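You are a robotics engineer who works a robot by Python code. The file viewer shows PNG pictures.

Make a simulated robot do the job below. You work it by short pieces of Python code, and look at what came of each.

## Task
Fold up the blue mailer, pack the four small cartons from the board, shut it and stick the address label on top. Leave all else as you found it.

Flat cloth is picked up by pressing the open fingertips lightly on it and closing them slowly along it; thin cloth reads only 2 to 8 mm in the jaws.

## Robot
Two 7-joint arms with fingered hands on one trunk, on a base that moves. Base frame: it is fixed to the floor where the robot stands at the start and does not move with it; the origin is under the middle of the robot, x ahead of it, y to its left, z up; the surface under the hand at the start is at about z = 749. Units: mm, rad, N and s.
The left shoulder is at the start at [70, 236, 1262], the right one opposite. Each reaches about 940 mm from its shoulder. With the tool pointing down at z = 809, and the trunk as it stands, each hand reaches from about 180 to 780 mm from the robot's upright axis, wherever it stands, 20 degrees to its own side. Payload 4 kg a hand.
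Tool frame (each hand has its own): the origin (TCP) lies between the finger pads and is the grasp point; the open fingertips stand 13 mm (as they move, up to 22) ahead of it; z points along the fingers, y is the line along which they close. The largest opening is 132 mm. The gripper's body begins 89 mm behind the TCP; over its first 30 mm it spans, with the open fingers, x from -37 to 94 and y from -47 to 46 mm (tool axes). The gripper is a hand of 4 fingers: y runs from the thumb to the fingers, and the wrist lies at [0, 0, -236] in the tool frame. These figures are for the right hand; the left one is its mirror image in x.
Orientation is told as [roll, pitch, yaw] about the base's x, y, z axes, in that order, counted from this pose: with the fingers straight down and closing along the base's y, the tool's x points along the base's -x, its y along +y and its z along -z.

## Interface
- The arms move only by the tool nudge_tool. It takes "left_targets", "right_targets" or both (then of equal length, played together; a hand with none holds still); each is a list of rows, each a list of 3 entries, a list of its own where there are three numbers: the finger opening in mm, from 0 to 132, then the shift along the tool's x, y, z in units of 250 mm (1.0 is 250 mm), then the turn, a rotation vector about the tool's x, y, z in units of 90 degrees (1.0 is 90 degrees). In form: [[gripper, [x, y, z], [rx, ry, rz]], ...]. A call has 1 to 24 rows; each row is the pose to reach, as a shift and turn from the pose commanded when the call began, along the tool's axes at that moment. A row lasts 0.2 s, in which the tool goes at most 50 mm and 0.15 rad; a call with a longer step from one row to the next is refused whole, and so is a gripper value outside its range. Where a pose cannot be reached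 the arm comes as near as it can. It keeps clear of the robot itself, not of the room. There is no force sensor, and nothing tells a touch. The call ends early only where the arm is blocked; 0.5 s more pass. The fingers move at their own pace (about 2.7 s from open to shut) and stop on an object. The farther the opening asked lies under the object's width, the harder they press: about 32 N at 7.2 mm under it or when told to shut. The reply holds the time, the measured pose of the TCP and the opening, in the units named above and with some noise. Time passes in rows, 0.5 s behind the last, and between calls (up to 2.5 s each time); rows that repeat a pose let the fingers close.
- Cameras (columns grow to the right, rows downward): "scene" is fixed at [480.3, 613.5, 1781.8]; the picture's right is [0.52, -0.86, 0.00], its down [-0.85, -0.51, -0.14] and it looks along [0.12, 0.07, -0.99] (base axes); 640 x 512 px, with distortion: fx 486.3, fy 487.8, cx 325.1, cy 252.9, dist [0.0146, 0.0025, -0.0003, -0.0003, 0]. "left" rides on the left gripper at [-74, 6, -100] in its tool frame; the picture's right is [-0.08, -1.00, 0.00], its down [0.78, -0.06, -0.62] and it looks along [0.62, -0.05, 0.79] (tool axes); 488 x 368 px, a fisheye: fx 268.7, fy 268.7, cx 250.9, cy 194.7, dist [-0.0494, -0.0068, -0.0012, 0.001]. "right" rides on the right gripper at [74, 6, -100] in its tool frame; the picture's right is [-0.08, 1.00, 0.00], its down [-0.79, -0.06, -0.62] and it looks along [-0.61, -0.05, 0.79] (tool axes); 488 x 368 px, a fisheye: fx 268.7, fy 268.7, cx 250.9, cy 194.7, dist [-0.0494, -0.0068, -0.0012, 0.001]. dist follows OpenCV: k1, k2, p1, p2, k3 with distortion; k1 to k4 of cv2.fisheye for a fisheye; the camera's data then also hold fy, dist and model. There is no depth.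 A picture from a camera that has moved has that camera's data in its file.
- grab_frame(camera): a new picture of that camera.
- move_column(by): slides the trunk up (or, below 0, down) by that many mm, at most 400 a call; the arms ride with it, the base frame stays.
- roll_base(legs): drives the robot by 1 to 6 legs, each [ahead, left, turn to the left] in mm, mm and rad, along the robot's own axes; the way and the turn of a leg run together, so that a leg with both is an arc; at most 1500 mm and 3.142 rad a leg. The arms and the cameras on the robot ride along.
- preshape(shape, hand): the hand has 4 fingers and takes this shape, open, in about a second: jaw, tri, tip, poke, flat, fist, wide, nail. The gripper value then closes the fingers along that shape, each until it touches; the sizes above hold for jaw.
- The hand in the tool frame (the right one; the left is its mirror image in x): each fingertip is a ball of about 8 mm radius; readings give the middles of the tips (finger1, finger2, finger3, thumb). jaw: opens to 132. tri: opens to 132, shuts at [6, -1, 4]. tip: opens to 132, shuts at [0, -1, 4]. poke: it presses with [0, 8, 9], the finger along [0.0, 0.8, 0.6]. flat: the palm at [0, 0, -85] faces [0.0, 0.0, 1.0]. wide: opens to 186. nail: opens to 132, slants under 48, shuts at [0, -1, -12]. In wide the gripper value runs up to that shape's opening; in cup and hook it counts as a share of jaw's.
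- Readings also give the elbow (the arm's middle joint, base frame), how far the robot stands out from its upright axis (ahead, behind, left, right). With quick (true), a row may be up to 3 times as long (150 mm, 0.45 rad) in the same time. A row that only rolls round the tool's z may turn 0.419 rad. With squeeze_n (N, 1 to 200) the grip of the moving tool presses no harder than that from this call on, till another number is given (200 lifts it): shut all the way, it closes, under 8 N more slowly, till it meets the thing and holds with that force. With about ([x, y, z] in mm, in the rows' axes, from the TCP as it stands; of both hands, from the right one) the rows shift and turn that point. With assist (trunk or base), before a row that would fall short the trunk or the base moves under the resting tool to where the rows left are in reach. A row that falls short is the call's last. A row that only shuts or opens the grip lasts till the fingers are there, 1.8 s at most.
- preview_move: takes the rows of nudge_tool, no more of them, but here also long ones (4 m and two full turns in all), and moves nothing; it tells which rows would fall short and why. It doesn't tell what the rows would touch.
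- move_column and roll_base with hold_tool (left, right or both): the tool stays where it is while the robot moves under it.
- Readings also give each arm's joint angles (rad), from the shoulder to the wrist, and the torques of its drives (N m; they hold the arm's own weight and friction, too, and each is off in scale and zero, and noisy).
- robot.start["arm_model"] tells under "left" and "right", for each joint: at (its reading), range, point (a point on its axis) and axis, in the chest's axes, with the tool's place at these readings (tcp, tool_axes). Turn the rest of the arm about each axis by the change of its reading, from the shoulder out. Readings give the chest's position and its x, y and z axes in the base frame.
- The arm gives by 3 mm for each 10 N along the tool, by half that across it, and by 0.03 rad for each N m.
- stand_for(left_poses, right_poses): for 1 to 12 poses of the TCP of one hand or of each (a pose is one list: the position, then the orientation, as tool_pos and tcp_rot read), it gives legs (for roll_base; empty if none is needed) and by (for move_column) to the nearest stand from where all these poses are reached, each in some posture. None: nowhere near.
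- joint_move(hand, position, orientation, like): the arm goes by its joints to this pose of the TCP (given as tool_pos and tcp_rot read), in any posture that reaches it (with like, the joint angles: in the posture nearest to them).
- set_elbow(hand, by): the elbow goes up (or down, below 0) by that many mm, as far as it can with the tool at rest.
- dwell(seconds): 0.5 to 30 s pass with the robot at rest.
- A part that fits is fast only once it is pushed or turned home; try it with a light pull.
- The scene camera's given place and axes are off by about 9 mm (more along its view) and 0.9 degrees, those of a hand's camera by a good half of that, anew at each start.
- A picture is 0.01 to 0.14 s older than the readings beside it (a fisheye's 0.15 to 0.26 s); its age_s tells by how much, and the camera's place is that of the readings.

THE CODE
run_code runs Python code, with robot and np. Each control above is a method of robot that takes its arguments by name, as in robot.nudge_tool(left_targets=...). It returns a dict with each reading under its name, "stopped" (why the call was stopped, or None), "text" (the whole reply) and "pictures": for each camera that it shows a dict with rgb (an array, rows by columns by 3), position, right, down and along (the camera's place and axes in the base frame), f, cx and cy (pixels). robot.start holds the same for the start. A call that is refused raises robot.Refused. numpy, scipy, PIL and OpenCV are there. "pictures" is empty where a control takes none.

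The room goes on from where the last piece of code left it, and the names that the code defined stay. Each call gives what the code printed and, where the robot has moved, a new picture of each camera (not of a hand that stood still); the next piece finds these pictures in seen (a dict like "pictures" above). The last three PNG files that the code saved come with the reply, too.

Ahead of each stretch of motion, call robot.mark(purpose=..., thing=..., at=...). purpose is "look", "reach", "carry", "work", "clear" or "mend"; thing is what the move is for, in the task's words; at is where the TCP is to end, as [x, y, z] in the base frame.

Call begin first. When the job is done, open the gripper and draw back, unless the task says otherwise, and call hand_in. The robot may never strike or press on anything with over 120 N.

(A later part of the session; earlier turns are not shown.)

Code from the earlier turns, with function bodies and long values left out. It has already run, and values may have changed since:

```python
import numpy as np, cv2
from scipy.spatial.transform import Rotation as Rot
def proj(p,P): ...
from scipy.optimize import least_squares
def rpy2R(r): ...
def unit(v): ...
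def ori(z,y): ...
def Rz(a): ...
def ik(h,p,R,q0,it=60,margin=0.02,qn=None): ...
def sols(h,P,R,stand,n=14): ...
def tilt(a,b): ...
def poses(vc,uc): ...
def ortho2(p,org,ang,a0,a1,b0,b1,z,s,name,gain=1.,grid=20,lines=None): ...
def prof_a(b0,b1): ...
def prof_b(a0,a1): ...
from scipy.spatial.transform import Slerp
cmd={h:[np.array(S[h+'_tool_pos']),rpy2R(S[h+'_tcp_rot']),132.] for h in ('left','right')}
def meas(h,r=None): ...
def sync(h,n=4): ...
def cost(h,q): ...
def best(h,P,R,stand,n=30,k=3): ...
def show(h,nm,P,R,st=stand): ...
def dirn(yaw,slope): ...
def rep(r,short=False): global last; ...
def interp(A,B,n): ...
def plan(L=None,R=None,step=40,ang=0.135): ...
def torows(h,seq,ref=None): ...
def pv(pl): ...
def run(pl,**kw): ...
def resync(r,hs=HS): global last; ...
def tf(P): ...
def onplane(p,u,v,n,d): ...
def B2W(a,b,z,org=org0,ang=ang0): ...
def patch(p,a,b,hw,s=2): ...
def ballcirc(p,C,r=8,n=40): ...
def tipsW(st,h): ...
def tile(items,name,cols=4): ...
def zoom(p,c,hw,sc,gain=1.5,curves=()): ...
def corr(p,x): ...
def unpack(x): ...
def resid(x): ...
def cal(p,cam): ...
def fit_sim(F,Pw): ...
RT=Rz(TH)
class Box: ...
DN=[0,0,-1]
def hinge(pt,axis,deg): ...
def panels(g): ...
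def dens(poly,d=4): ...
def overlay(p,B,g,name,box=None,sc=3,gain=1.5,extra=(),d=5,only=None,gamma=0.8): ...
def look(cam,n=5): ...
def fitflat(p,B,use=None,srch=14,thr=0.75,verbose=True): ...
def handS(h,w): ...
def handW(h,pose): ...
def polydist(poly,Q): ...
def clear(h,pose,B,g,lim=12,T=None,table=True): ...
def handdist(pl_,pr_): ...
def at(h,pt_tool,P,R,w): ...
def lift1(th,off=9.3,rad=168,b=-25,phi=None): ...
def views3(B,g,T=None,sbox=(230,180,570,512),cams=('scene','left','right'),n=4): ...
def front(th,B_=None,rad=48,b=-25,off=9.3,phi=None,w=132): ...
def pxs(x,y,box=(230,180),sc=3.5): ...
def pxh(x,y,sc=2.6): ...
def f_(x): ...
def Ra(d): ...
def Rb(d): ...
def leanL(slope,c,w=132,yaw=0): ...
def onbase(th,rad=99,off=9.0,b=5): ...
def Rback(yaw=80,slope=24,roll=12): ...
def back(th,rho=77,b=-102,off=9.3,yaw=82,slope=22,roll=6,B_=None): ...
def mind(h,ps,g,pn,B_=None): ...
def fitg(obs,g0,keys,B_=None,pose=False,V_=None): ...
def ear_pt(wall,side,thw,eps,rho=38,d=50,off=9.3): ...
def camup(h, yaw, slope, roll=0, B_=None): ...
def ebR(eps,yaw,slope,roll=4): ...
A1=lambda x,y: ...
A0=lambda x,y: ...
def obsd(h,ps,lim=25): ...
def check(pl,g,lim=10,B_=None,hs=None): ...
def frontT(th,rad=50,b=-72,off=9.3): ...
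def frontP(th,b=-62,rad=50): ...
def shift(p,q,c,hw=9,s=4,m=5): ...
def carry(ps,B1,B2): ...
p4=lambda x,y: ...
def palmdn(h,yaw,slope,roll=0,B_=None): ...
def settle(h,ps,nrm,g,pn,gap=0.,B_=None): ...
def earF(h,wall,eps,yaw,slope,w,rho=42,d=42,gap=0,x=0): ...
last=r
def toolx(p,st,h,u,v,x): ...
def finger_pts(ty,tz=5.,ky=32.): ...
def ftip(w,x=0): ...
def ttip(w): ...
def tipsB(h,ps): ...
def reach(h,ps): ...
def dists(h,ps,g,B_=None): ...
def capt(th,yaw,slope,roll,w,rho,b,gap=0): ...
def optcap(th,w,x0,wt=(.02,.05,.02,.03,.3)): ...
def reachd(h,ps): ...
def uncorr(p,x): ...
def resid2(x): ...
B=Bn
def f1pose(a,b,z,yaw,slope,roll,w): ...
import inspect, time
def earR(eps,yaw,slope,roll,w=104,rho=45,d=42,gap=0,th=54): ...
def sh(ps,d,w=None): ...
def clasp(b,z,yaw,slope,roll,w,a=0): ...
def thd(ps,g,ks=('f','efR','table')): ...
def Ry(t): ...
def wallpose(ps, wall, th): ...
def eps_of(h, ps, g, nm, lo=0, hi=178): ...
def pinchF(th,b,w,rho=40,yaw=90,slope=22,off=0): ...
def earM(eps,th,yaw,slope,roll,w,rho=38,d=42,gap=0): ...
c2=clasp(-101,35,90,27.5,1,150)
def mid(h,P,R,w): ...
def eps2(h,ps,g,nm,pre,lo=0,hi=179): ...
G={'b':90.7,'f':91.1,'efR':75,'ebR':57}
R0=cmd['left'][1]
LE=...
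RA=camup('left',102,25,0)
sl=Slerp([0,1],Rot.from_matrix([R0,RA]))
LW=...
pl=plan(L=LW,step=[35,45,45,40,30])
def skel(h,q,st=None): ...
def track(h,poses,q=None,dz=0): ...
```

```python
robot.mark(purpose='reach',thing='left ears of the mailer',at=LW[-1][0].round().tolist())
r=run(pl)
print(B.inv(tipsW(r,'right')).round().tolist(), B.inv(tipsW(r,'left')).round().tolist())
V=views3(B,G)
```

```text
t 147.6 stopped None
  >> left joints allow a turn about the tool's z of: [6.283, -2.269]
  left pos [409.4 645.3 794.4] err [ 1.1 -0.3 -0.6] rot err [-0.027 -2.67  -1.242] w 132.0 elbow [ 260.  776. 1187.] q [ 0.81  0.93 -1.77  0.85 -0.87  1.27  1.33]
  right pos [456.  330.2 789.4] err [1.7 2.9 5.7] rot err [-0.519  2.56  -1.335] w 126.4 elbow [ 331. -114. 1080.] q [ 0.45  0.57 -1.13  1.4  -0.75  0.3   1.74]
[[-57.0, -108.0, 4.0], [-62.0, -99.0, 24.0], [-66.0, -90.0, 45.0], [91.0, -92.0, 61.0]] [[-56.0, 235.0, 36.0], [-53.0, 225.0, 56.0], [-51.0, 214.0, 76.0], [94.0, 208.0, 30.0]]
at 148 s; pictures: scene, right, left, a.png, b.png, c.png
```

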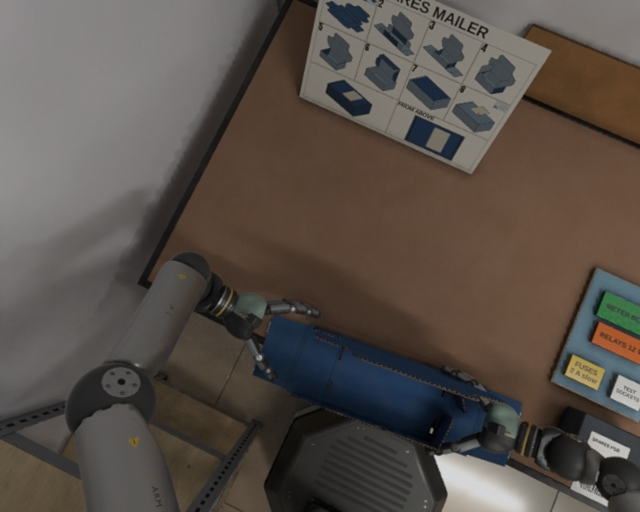

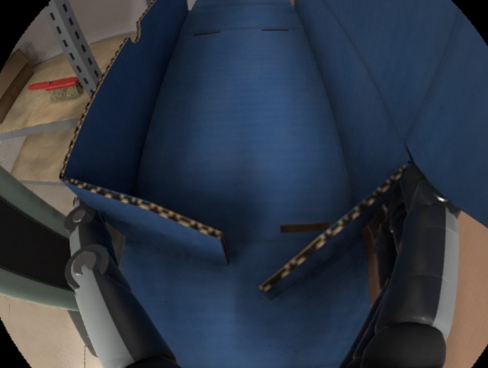

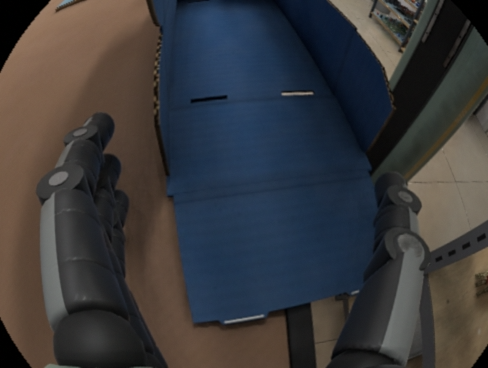

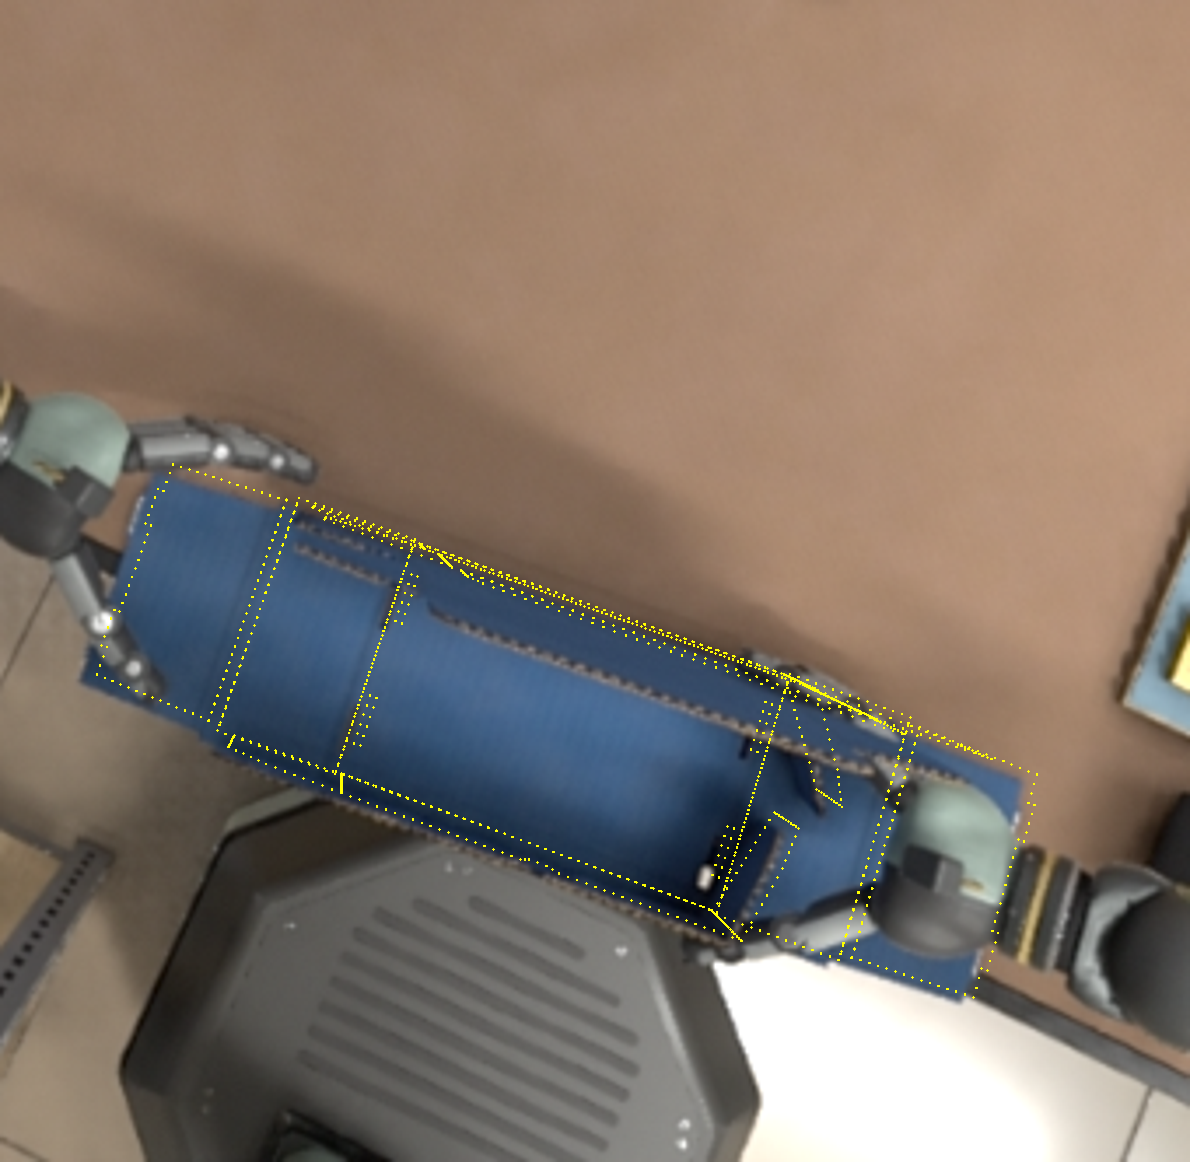

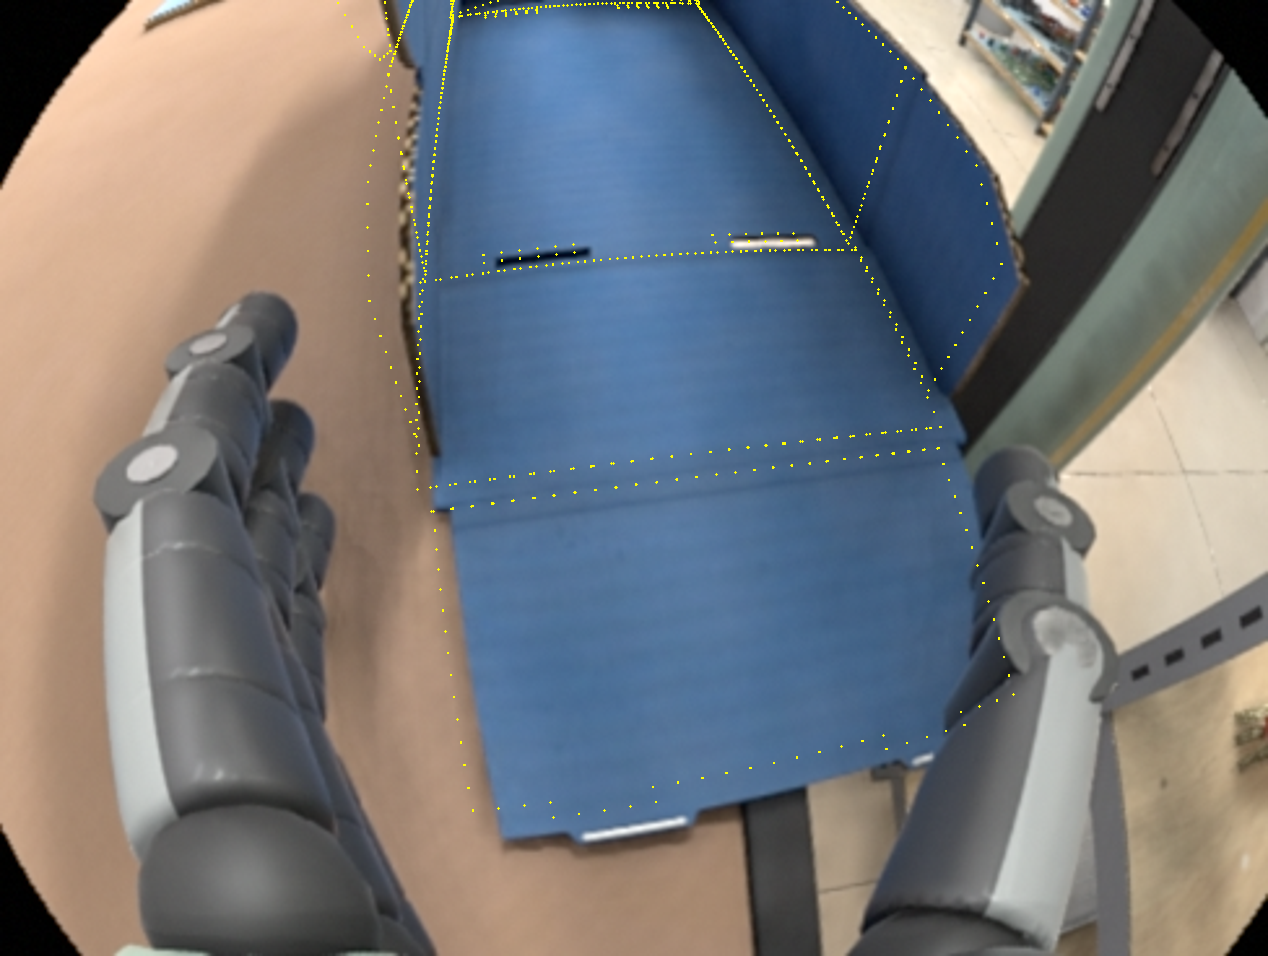

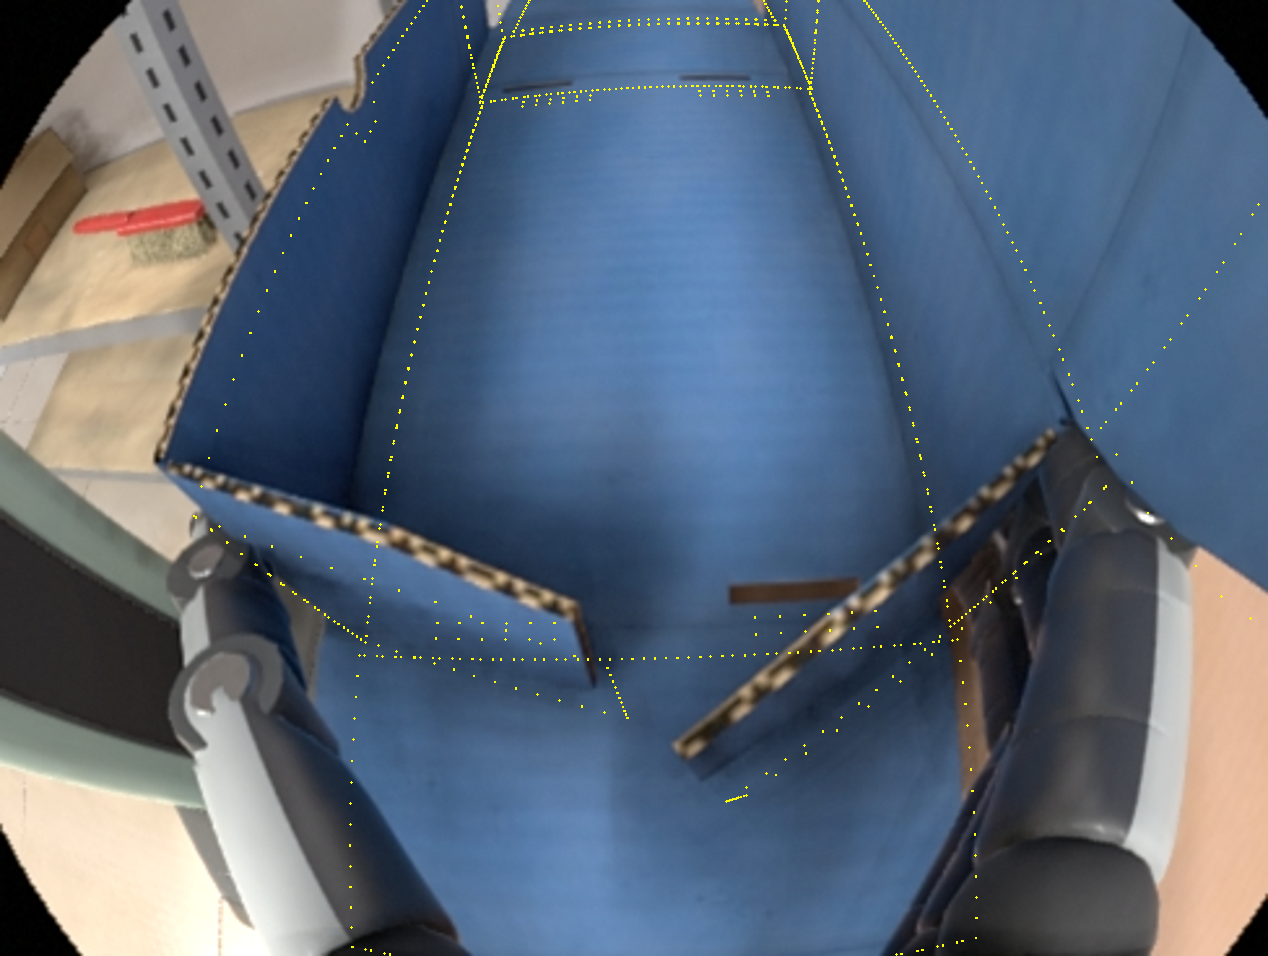

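```python
import types,builtins
used={}
def gl(co):
    s=set(co.co_names)
    for c in co.co_consts:
        if isinstance(c,types.CodeType): s|=gl(c)
    return s
for k,v in list(globals().items()):
    if isinstance(v,types.FunctionType) and v.__code__.co_filename.startswith('code'):
        for n_ in gl(v.__code__):
            if n_ in globals() and not isinstance(globals()[n_],(types.FunctionType,types.ModuleType,type)): used.setdefault(n_,[]).append(k)
print({k:v[:4] for k,v in used.items()})
print(DN)
```

```text
{'T': ['proj', 'R2rpy', 'tool_on_x', 'ik'], 'robot': ['avg', 'sync', 'pv', 'run'], 'l0': ['lo'], 'R0': ['rpy2R', 'R2rpy'], '_M': ['fk', 'ik', 'sols', 'cost'], 'Rr': ['tool_on_x'], 'r0': ['tool_on_x'], 'pr': ['tool_on_x'], 'r_': ['ik', 'optcap'], 'rng': ['sols'], 'ys': ['prof_a', 'prof_b'], 'g': ['prof_a', 'prof_b'], 'xs': ['prof_a', 'prof_b'], 'last': ['meas', 'sync', 'rep', 'resync'], 'cmd': ['sync', 'rep', 'plan', 'torows'], 'HS': ['rep', 'check'], 'log': ['run', 'patch', 'fitflat'], 'RT': ['tf', 'fitflat', 'clear', 'fitg'], 'ang0': ['patch'], 'org0': ['patch'], 'views': ['resid', 'resid2'], 'sc0': ['resid', 'resid2'], 'fuv': ['resid', 'resid2'], 'tipobs': ['resid', 'resid2'], 'obs': ['resid', 'resid2'], 'KC': ['cal'], 'TK': ['panels'], 'ZM': ['panels', 'lift1', 'front', 'f_'], 'BWG': ['panels'], 'A_': ['panels', 'lift1', 'front', 'f_'], 'H_': ['panels'], 'LID': ['panels'], 'BS': ['panels'], 'BE': ['panels', 'ear_pt'], 'R': ['overlay', 'views3', 'leanL', 'Rback'], 'o': ['overlay', 'fitflat', 'views3', 'fitg'], 'p': ['fitflat', 'lift1', 'front', 'f_'], 'x': ['fitflat', 'fitg', 'optcap'], 'bx0': ['fitflat'], 'feats': ['fitflat'], 's0c': ['fitflat'], 'FY': ['finger_pts', 'ftip', 'ttip'], 'FT': ['finger_pts', 'ftip', 'ttip'], 'B': ['lift1', 'front', 'f_',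 'leanL'], 'F3R': ['lift1'], 'V': ['f_', 'fitg'], 'THR': ['back', 'ebR', 'frontT'], 'G': ['ebR', 'earF', 'capt', 'optcap'], 'r1c': ['A1'], 'r0c': ['A0'], 'OBS': ['obsd', 'dists'], 'ob2': ['resid2'], 'RAW': ['resid2']}
[0, 0, -1]
at 148 s; pictures: none, as the robot has not moved
```

```python
RLH=R0.copy(); R0=np.diag([-1.,1,-1]); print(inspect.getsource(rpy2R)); rep(last)
print(B.inv(tipsW(last,'right')).round().tolist(), B.inv(tipsW(last,'left')).round().tolist())
print({k:(i,v.round().tolist()) for k,P_ in panels(G).items() if k in('efL','ebL','iL','oL') for i,v in [(0,P_)]})
class Box6(Box):
    def __init__(s,o,R): s.o=np.array(o,float); s.R=np.array(R); s.ang=np.arctan2(R[1,0],R[0,0])
def fit6(obs,g0,keys,B_=None,V_=None,tilt=True,wt=None):
    B_=B_ or B; V_=V_ or V; k=len(keys)
    def mk(x): return Box6(B_.o+B_.R@x[k:k+3],B_.R@Rot.from_rotvec(np.radians(x[k+3:k+6])).as_matrix())
    def f(x):
        g_=dict(g0); g_.update(zip(keys,x)); P=panels(g_); Bb=mk(x)
        res=[(proj(V_[c],Bb.p(P[n][i] if i is not None else P[n].mean(0)))[0]-uv)*(2 if c=='scene' else 1) for c,n,i,uv in obs]
        return np.r_[np.concatenate(res),np.array([x[k+2],x[k+3],x[k+4]])*(0.05 if tilt else 100)]
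    so=least_squares(f,[g0.get(a,0) for a in keys]+[0]*6)
    g_=dict(g0); g_.update(zip(keys,so.x.round(1).tolist())); print(g_,'shift',so.x[k:k+3].round(1),'rot',so.x[k+3:].round(2),'\nres',np.round(so.fun[:-3],1))
    return g_,mk(so.x)
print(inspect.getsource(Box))
```

```text
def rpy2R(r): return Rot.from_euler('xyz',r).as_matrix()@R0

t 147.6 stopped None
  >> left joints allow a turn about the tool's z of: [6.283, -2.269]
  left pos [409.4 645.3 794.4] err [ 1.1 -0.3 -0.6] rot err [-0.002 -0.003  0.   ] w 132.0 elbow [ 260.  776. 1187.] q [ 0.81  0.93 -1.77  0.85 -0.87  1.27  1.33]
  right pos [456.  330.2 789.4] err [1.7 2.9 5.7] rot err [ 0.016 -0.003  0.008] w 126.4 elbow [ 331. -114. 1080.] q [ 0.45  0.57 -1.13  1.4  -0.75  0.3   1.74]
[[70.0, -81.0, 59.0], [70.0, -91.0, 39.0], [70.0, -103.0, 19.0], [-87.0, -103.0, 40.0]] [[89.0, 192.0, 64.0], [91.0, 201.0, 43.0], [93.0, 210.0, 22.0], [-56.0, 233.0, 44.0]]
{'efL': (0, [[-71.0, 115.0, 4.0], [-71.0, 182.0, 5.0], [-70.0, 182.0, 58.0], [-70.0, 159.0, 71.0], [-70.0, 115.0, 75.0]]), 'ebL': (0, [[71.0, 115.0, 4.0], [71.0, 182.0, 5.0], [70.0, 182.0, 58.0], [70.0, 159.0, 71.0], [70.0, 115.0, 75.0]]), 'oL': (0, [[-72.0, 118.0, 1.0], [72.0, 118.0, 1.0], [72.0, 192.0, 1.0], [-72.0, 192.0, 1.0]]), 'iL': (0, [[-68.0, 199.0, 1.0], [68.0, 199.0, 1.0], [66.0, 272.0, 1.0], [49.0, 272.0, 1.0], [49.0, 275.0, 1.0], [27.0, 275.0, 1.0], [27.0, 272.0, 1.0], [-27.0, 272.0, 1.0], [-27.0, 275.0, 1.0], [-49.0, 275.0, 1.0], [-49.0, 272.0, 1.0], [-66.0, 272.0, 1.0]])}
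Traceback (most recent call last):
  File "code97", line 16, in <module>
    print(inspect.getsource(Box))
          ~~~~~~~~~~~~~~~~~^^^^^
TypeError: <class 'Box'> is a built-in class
at 148 s; pictures: none, as the robot has not moved
```

```python
V=views3(B,G)
ob=[('left','slot0L',None,pxh(544,258)),('left','slot1L',None,pxh(773,243)),('left','oL',2,pxh(435,509)),('left','oL',3,pxh(964,442)),('left','iL',2,pxh(503,839)),('left','efL',2,pxh(1026,280)),('left','efL',1,pxh(953,397)),('left','efL',4,pxh(925,75)),('left','ebL',1,pxh(437,455)),('left','ebL',2,pxh(405,325)),('left','ebL',4,pxh(420,70)),
('right','slot0R',None,pxh(794,591)),('right','slot0L',None,pxh(715,77)),('right','slot1L',None,pxh(537,86)),('right','f',7,pxh(160,461)),('right','b',3,pxh(1060,424)),
('scene','iL',11,pxs(80,681)),('scene','iR',2,pxs(1021,779)),('scene','iR',11,pxs(961,1000))]
G2,B2=fit6(ob,G,['f','b'])
V=views3(B2,G2)
```

```text
{'b': 94.1, 'f': 91.3, 'efR': 75, 'ebR': 57} shift [-5.1  6.8  4. ] rot [-0.54  0.39  0.02] 
res [ 0.8  0.5  1.9  0.2  0.6 -0.4  1.  -0.5 -0.8 -0.   3.  -0.2  0.7  2.3
  3.  -0.4  0.5  2.7  0.1 -3.6 -0.1  1.6  1.1 -0.7  2.2  1.5  3.2  1.1
  3.6 -0.8  0.2  1.1  1.5 -0.9  3.6  0.9  1.7  3.1]
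at 148 s; pictures: a.png, b.png, c.png
```

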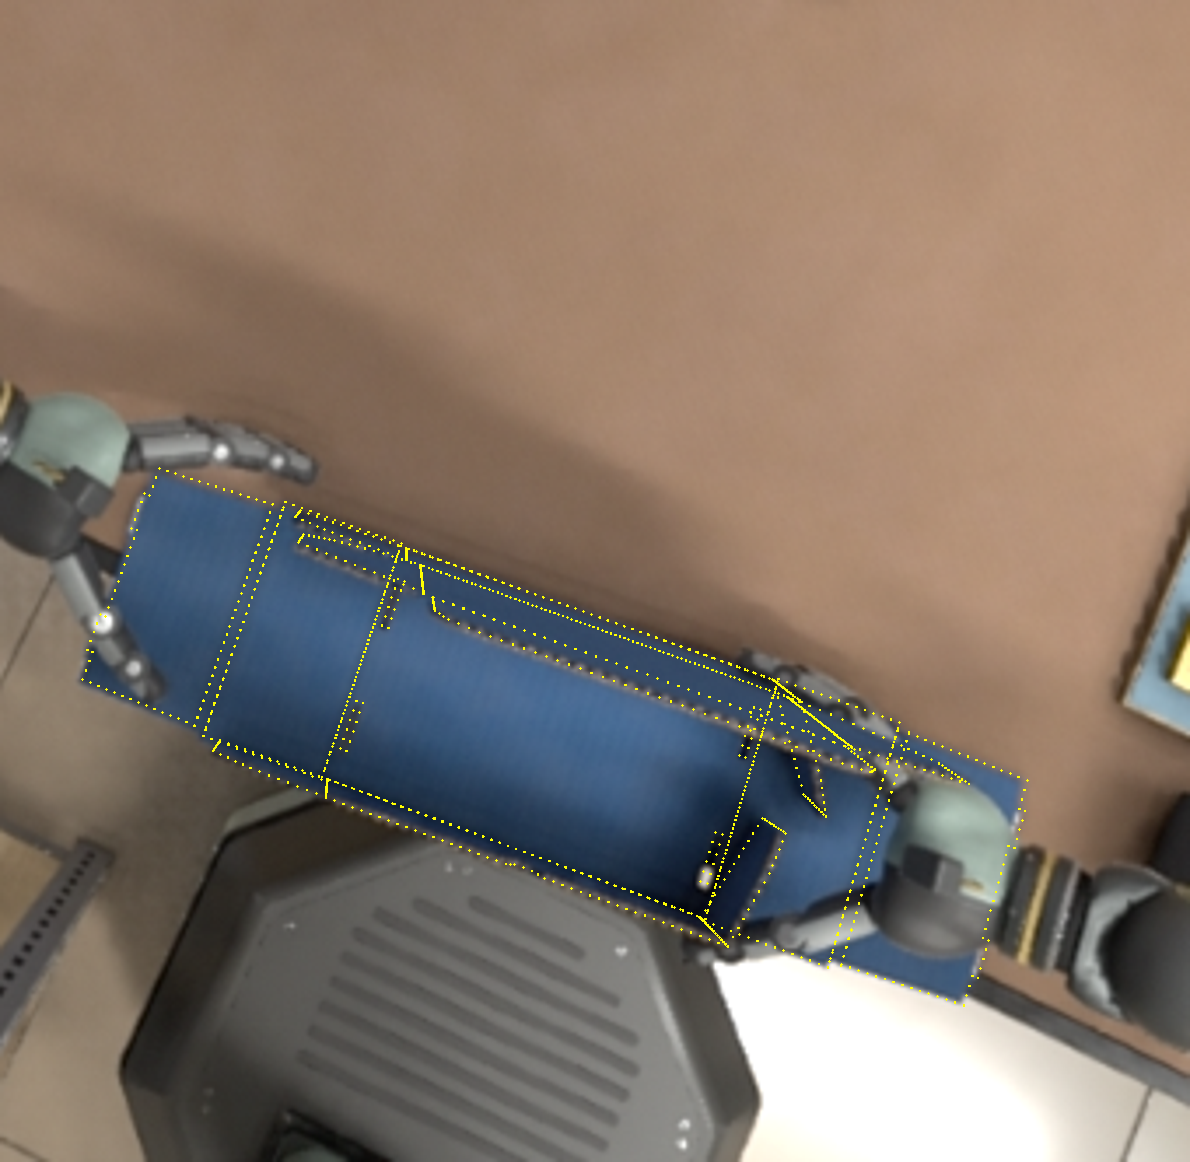

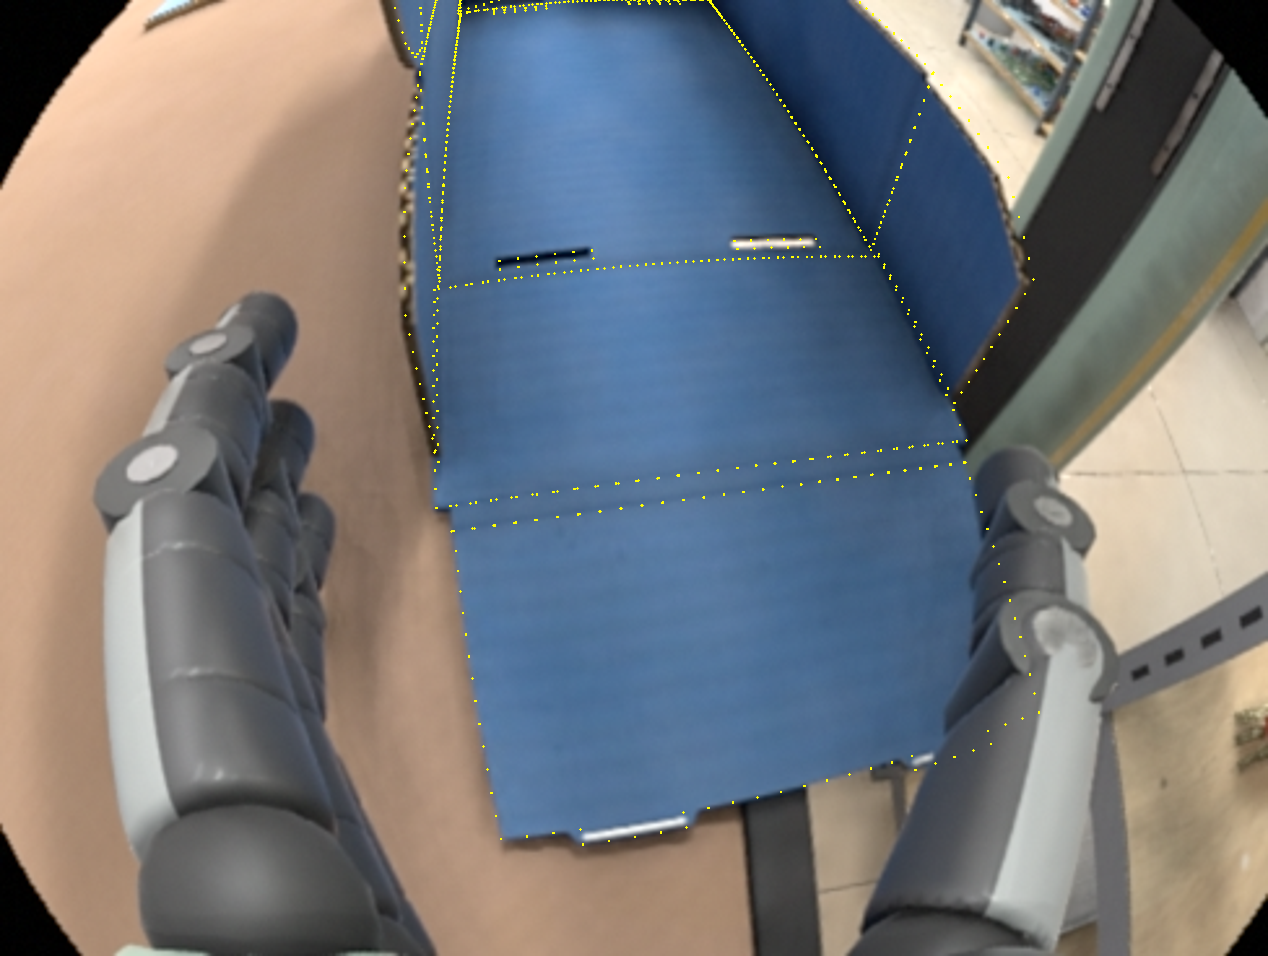

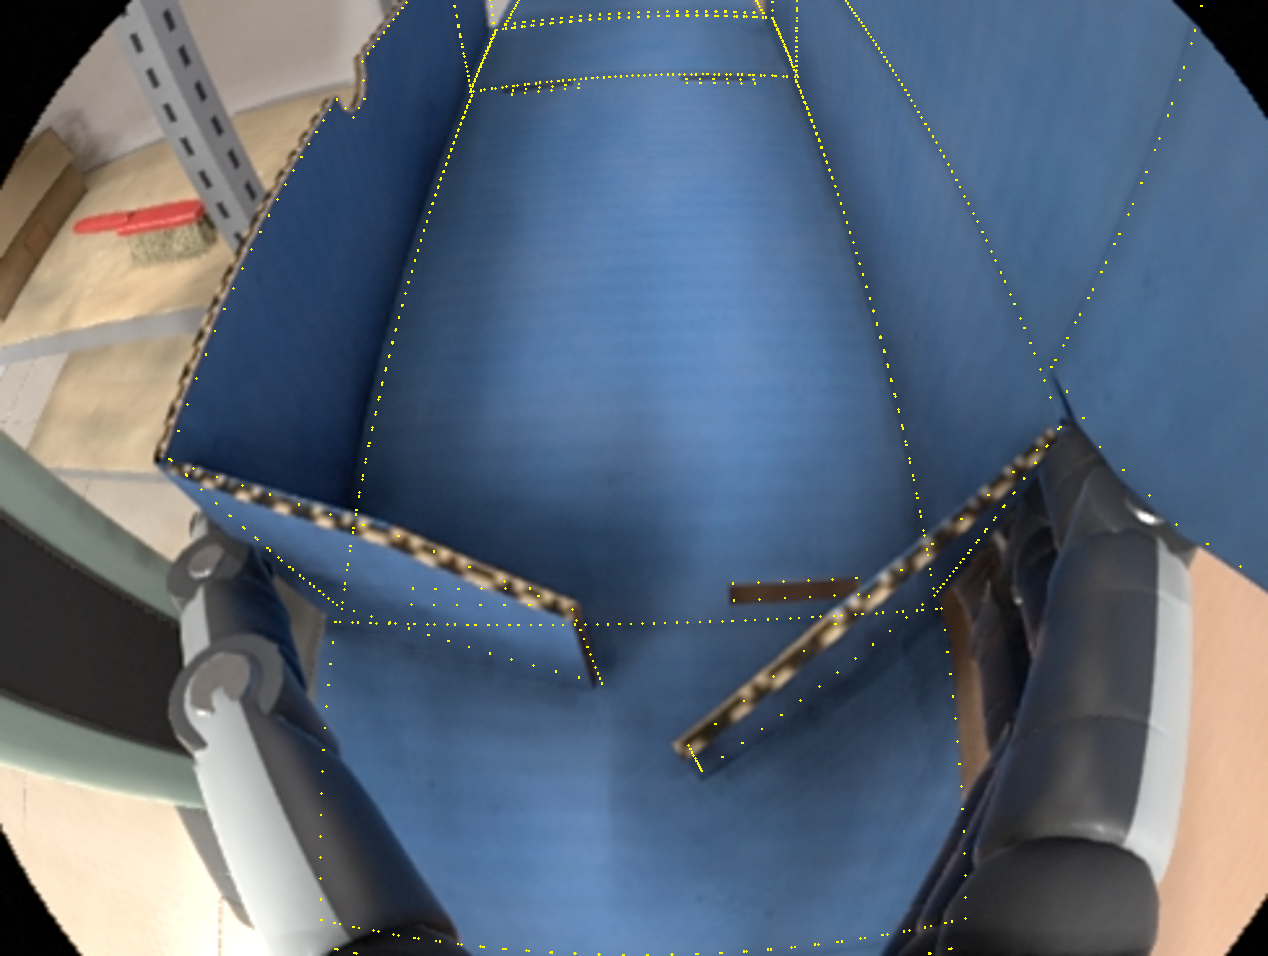

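```python
Bold=B; o_=B.p(-7,4,0); B=Box(o_[0],o_[1],B.ang,B.o[2]); G={'b':91,'f':91,'efR':75,'ebR':57}
Rc=(c2[0]+[0,0,-3],c2[1],120)
LE=[mid('left',(17,185,40),camup('left',102,23,0),132),mid('left',(-17,184,39),camup('left',102,22,0),132),mid('left',(-18,162,38),camup('left',90,21,0),132),mid('left',(-6,158,38),camup('left',90,20,0),100),mid('left',(0,154,38),camup('left',90,20,0),80)]
pl=plan(L=LE,R=[Rc],step=[16,14,10,5,3]); print(len(pl['left']))
check({'left':pl['left']},G,lim=9)
robot.mark(purpose='work',thing='left ears of the mailer',at=LE[-1][0].round().tolist())
r=run(pl)
print(B.inv(tipsW(r,'right')).round().tolist(), B.inv(tipsW(r,'left')).round().tolist())
V=views3(B,{**G,'efL':45,'ebL':45})
```

```text
14
1 L: f1/ebL:8 f1tip/ebL:9 
2 L: f1/ebL:-3 f1tip/ebL:-2 f2/ebL:-2 f2tip/ebL:-1 
3 L: f3/ebL:-8 f3tip/ebL:-8 f2/ebL:-7 f2tip/ebL:-6 
4 L: f3/ebL:3 f3tip/ebL:4 f2/ebL:4 f2tip/ebL:5 
5 L: f3tip/ebL:4 f3/ebL:4 f2tip/ebL:4 f2/ebL:4 
6 L: f3tip/ebL:4 f2tip/ebL:4 f3/ebL:4 f1tip/ebL:4 
7 L: f1tip/ebL:4 f2tip/ebL:4 f3tip/ebL:5 f1/ebL:5 
8 L: th/efL:-1 thtip/efL:4 f1tip/ebL:5 f1/ebL:5 
9 L: th/efL:-9 thtip/efL:-5 f2/ebL:5 f1/ebL:5 
10 L: th/efL:-6 thtip/efL:-4 f2/ebL:4 f1/ebL:4 
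11 L: th/efL:-2 thtip/efL:1 f1/ebL:4 f2/ebL:4 
12 L: th/efL:3 f1/ebL:3 f2/ebL:4 f3/ebL:4 
13 L: f2/ebL:3 f1/ebL:3 f3/ebL:4 f3tip/oL:6 
t 150.9 stopped None
  >> left joints allow a turn about the tool's z of: [5.934, -1.92]
  >> right joints allow a turn about the tool's z of: [1.745, -5.585]
  left pos [398.5 585.3 789. ] err [2.8 2.5 0.2] rot err [ 0.007 -0.001 -0.002] w 88.7 elbow [ 170.  794. 1164.] q [ 0.33  1.04 -1.15  1.17 -0.7   1.01  1.56]
  right pos [457.  328.8 786.2] err [2.7 1.5 5.5] rot err [ 0.016 -0.002  0.008] w 125.1 elbow [ 334. -114. 1081.] q [ 0.45  0.57 -1.14  1.38 -0.75  0.31  1.73]
[[79.0, -86.0, 57.0], [77.0, -98.0, 37.0], [78.0, -108.0, 16.0], [-80.0, -109.0, 37.0]] [[56.0, 144.0, 59.0], [55.0, 152.0, 37.0], [51.0, 161.0, 16.0], [-38.0, 154.0, 37.0]]
at 151 s; pictures: scene, right, left, a.png, b.png, c.png
```

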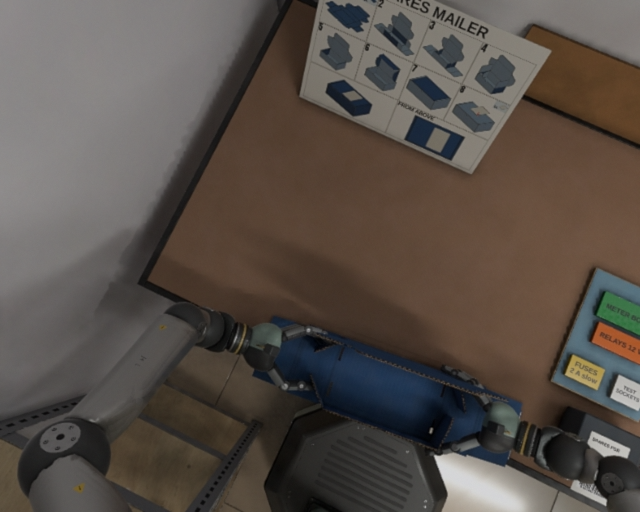

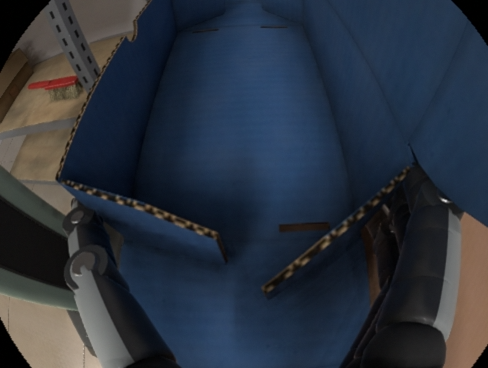

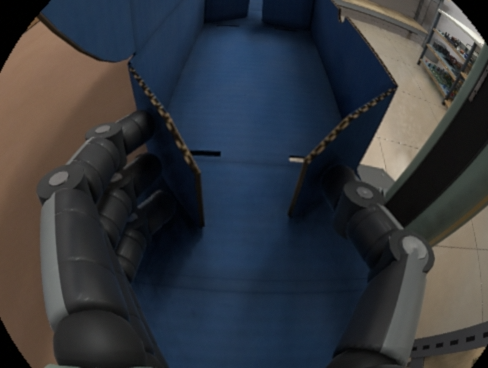

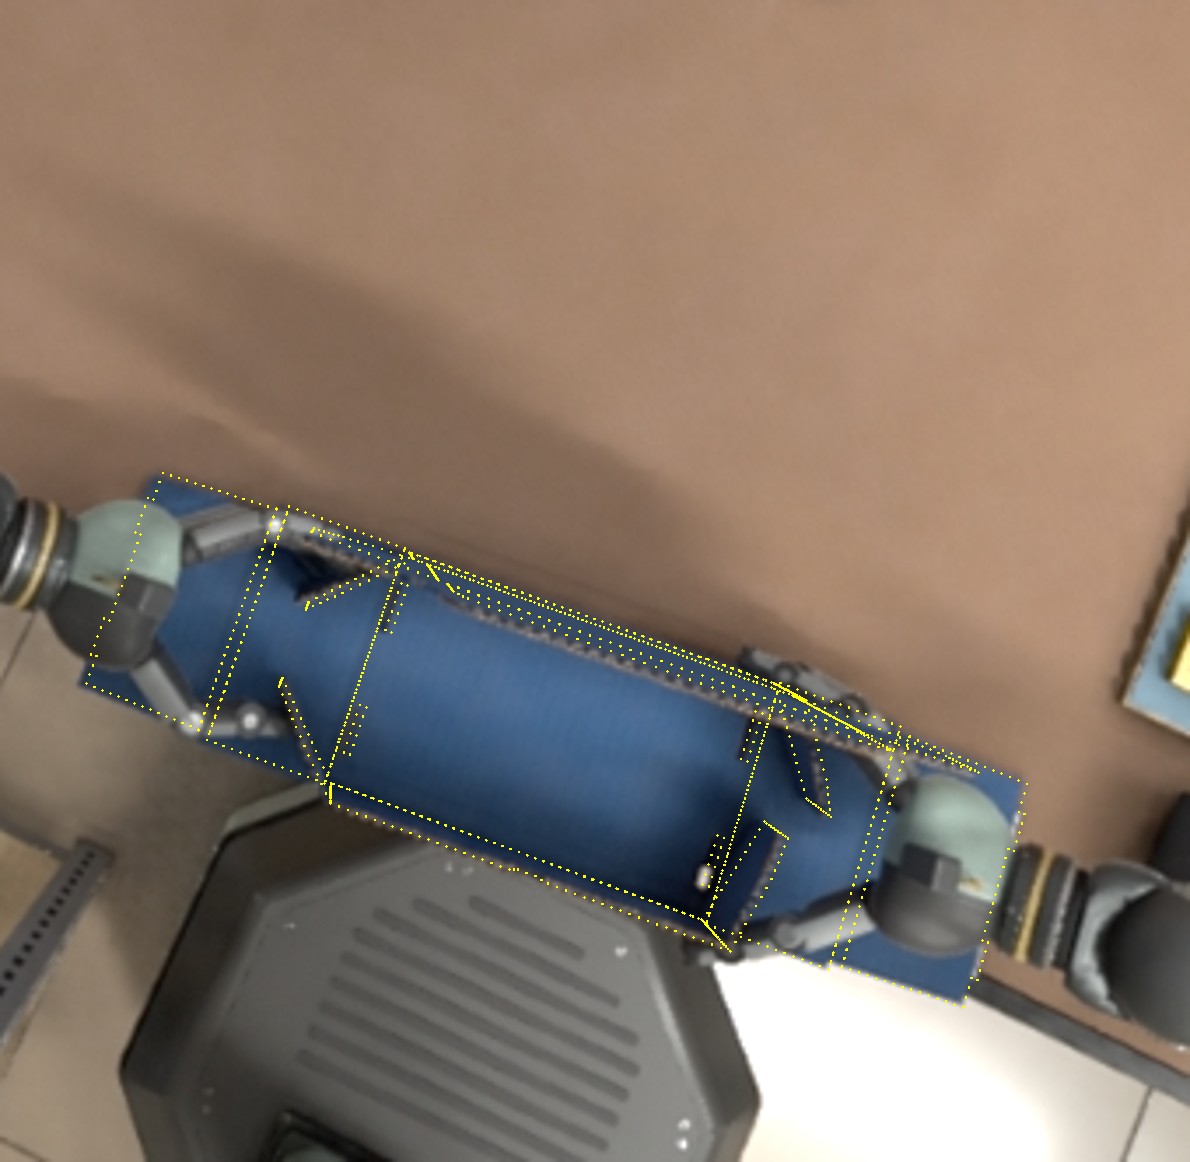

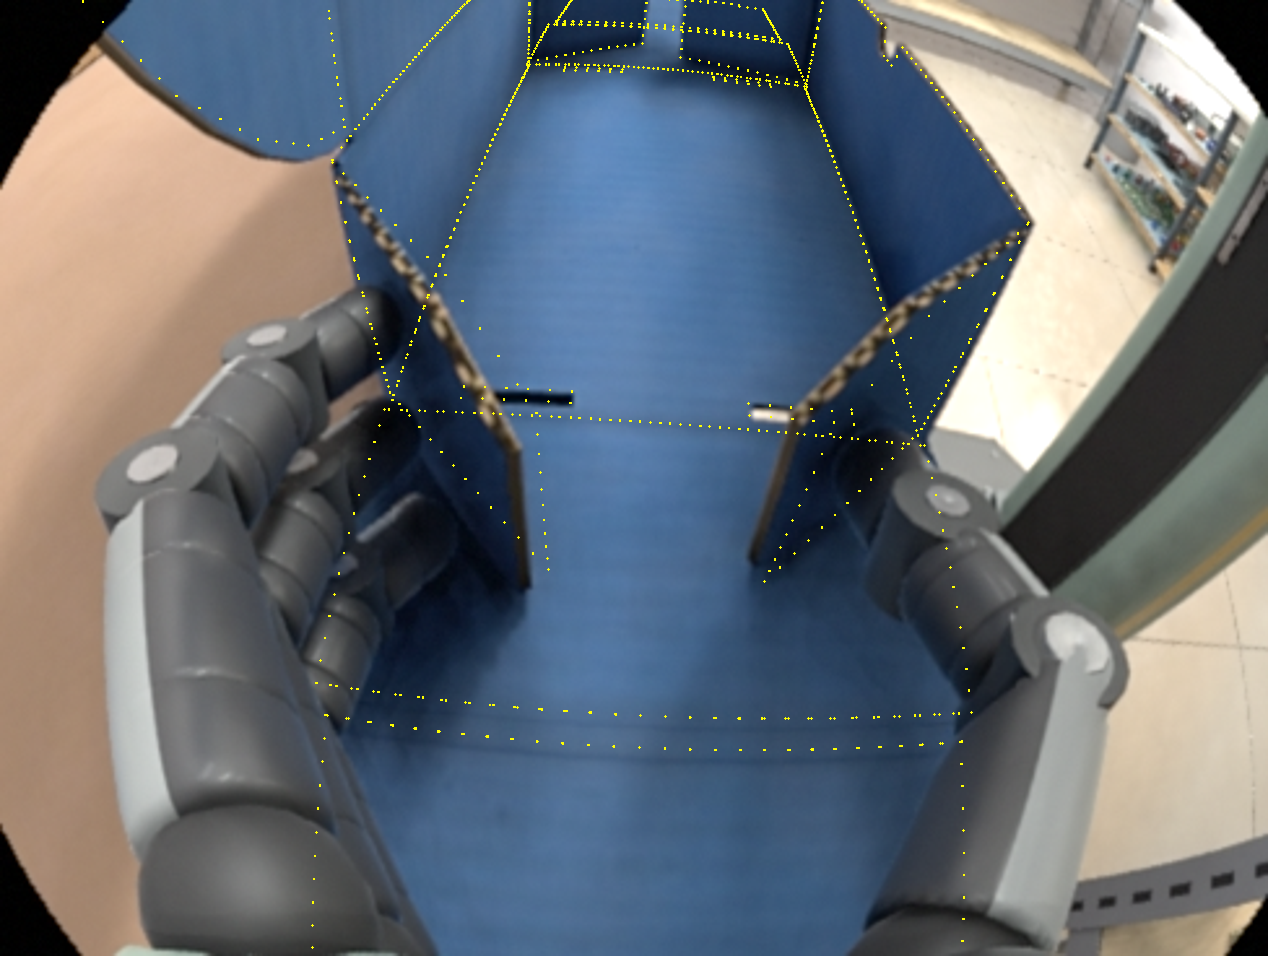

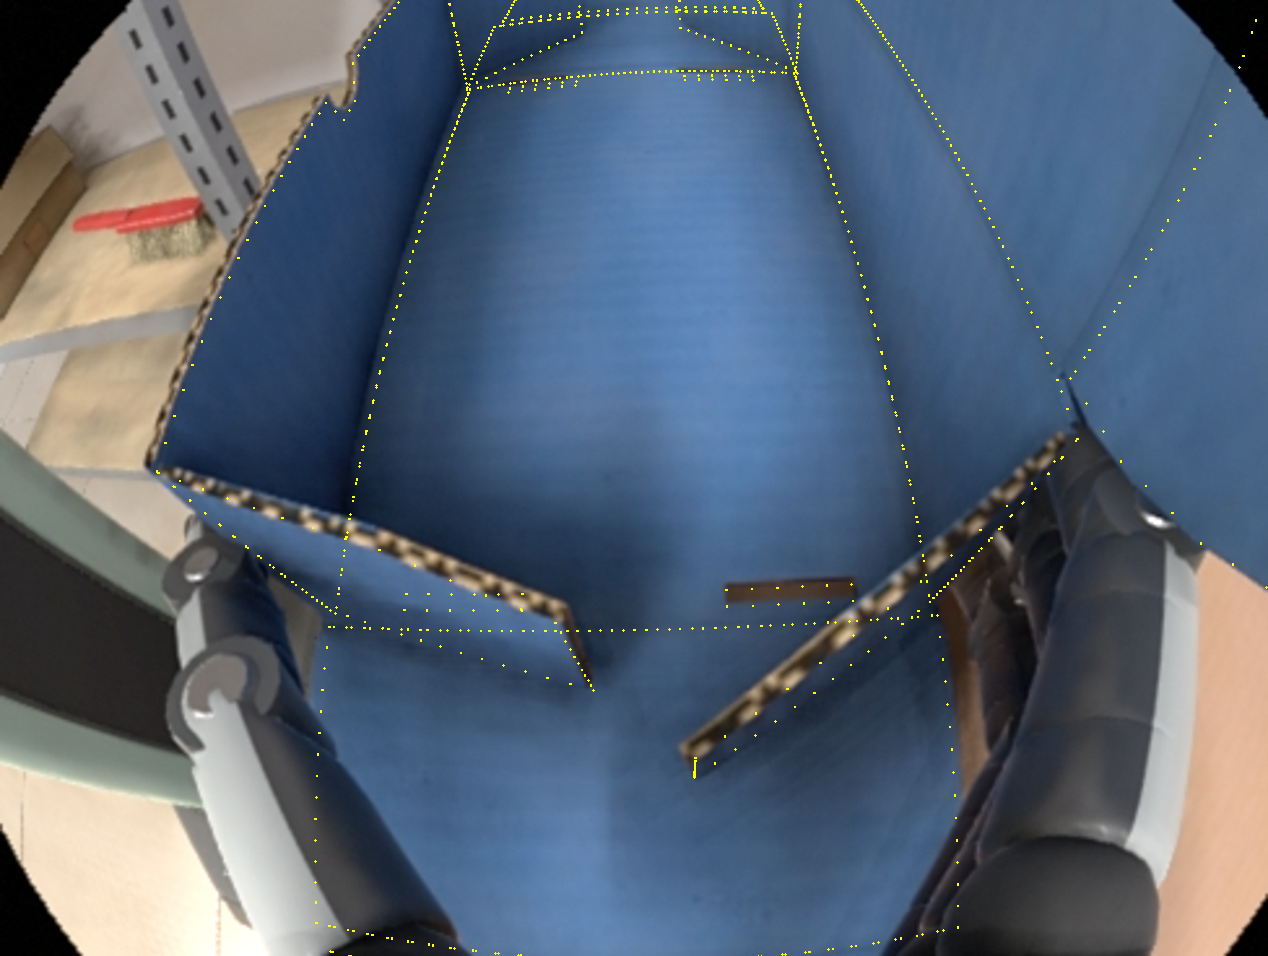

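```python
print(last['left_fingertips'])
Rc=(c2[0]+[0,0,-7],c2[1],120)
RL=camup('left',90,19,0)
pl=plan(L=[mid('left',(-7,130,38),RL,80),mid('left',(-7,100,38),RL,80)],R=[Rc],step=[12,10])
robot.mark(purpose='work',thing='left ears of the mailer',at=pl['left'][-1][0].round().tolist())
r=run(pl)
print(B.inv(tipsW(r,'right')).round().tolist(), B.inv(tipsW(r,'left')).round().tolist(),r['left_fingertips'])
V=views3(B,{**G,'efL':130,'ebL':140})
```

```text
[[-23.2, 51.9, 8.7], [0.1, 50.9, 8.2], [22.3, 46.6, 7.0], [-0.1, -42.0, 6.6]]
t 152.9 stopped None
  >> left joints allow a turn about the tool's z of: [5.585, -1.92]
  >> right joints allow a turn about the tool's z of: [1.745, -5.585]
  left pos [398.1 549.  786.6] err [-1.4 20.5 -2.2] rot err [ 0.005 -0.003  0.034] w 80.3 elbow [ 156.  788. 1154.] q [ 0.21  1.02 -1.03  1.27 -0.64  0.92  1.62]
  right pos [458.7 317.9 784.3] err [ 4.4 -9.4  7.6] rot err [ 0.009 -0.    -0.006] w 125.6 elbow [ 332. -119. 1082.] q [ 0.45  0.58 -1.13  1.37 -0.75  0.33  1.73]
[[84.0, -99.0, 54.0], [78.0, -110.0, 35.0], [78.0, -120.0, 14.0], [-80.0, -118.0, 35.0]] [[54.0, 116.0, 58.0], [44.0, 120.0, 35.0], [44.0, 130.0, 14.0], [-51.0, 120.0, 36.0]] [[-22.3, 56.9, 3.1], [0.0, 47.1, 6.3], [23.1, 47.0, 4.6], [0.2, -47.3, 3.2]]
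at 153 s; pictures: scene, right, left, a.png, b.png, c.png
```

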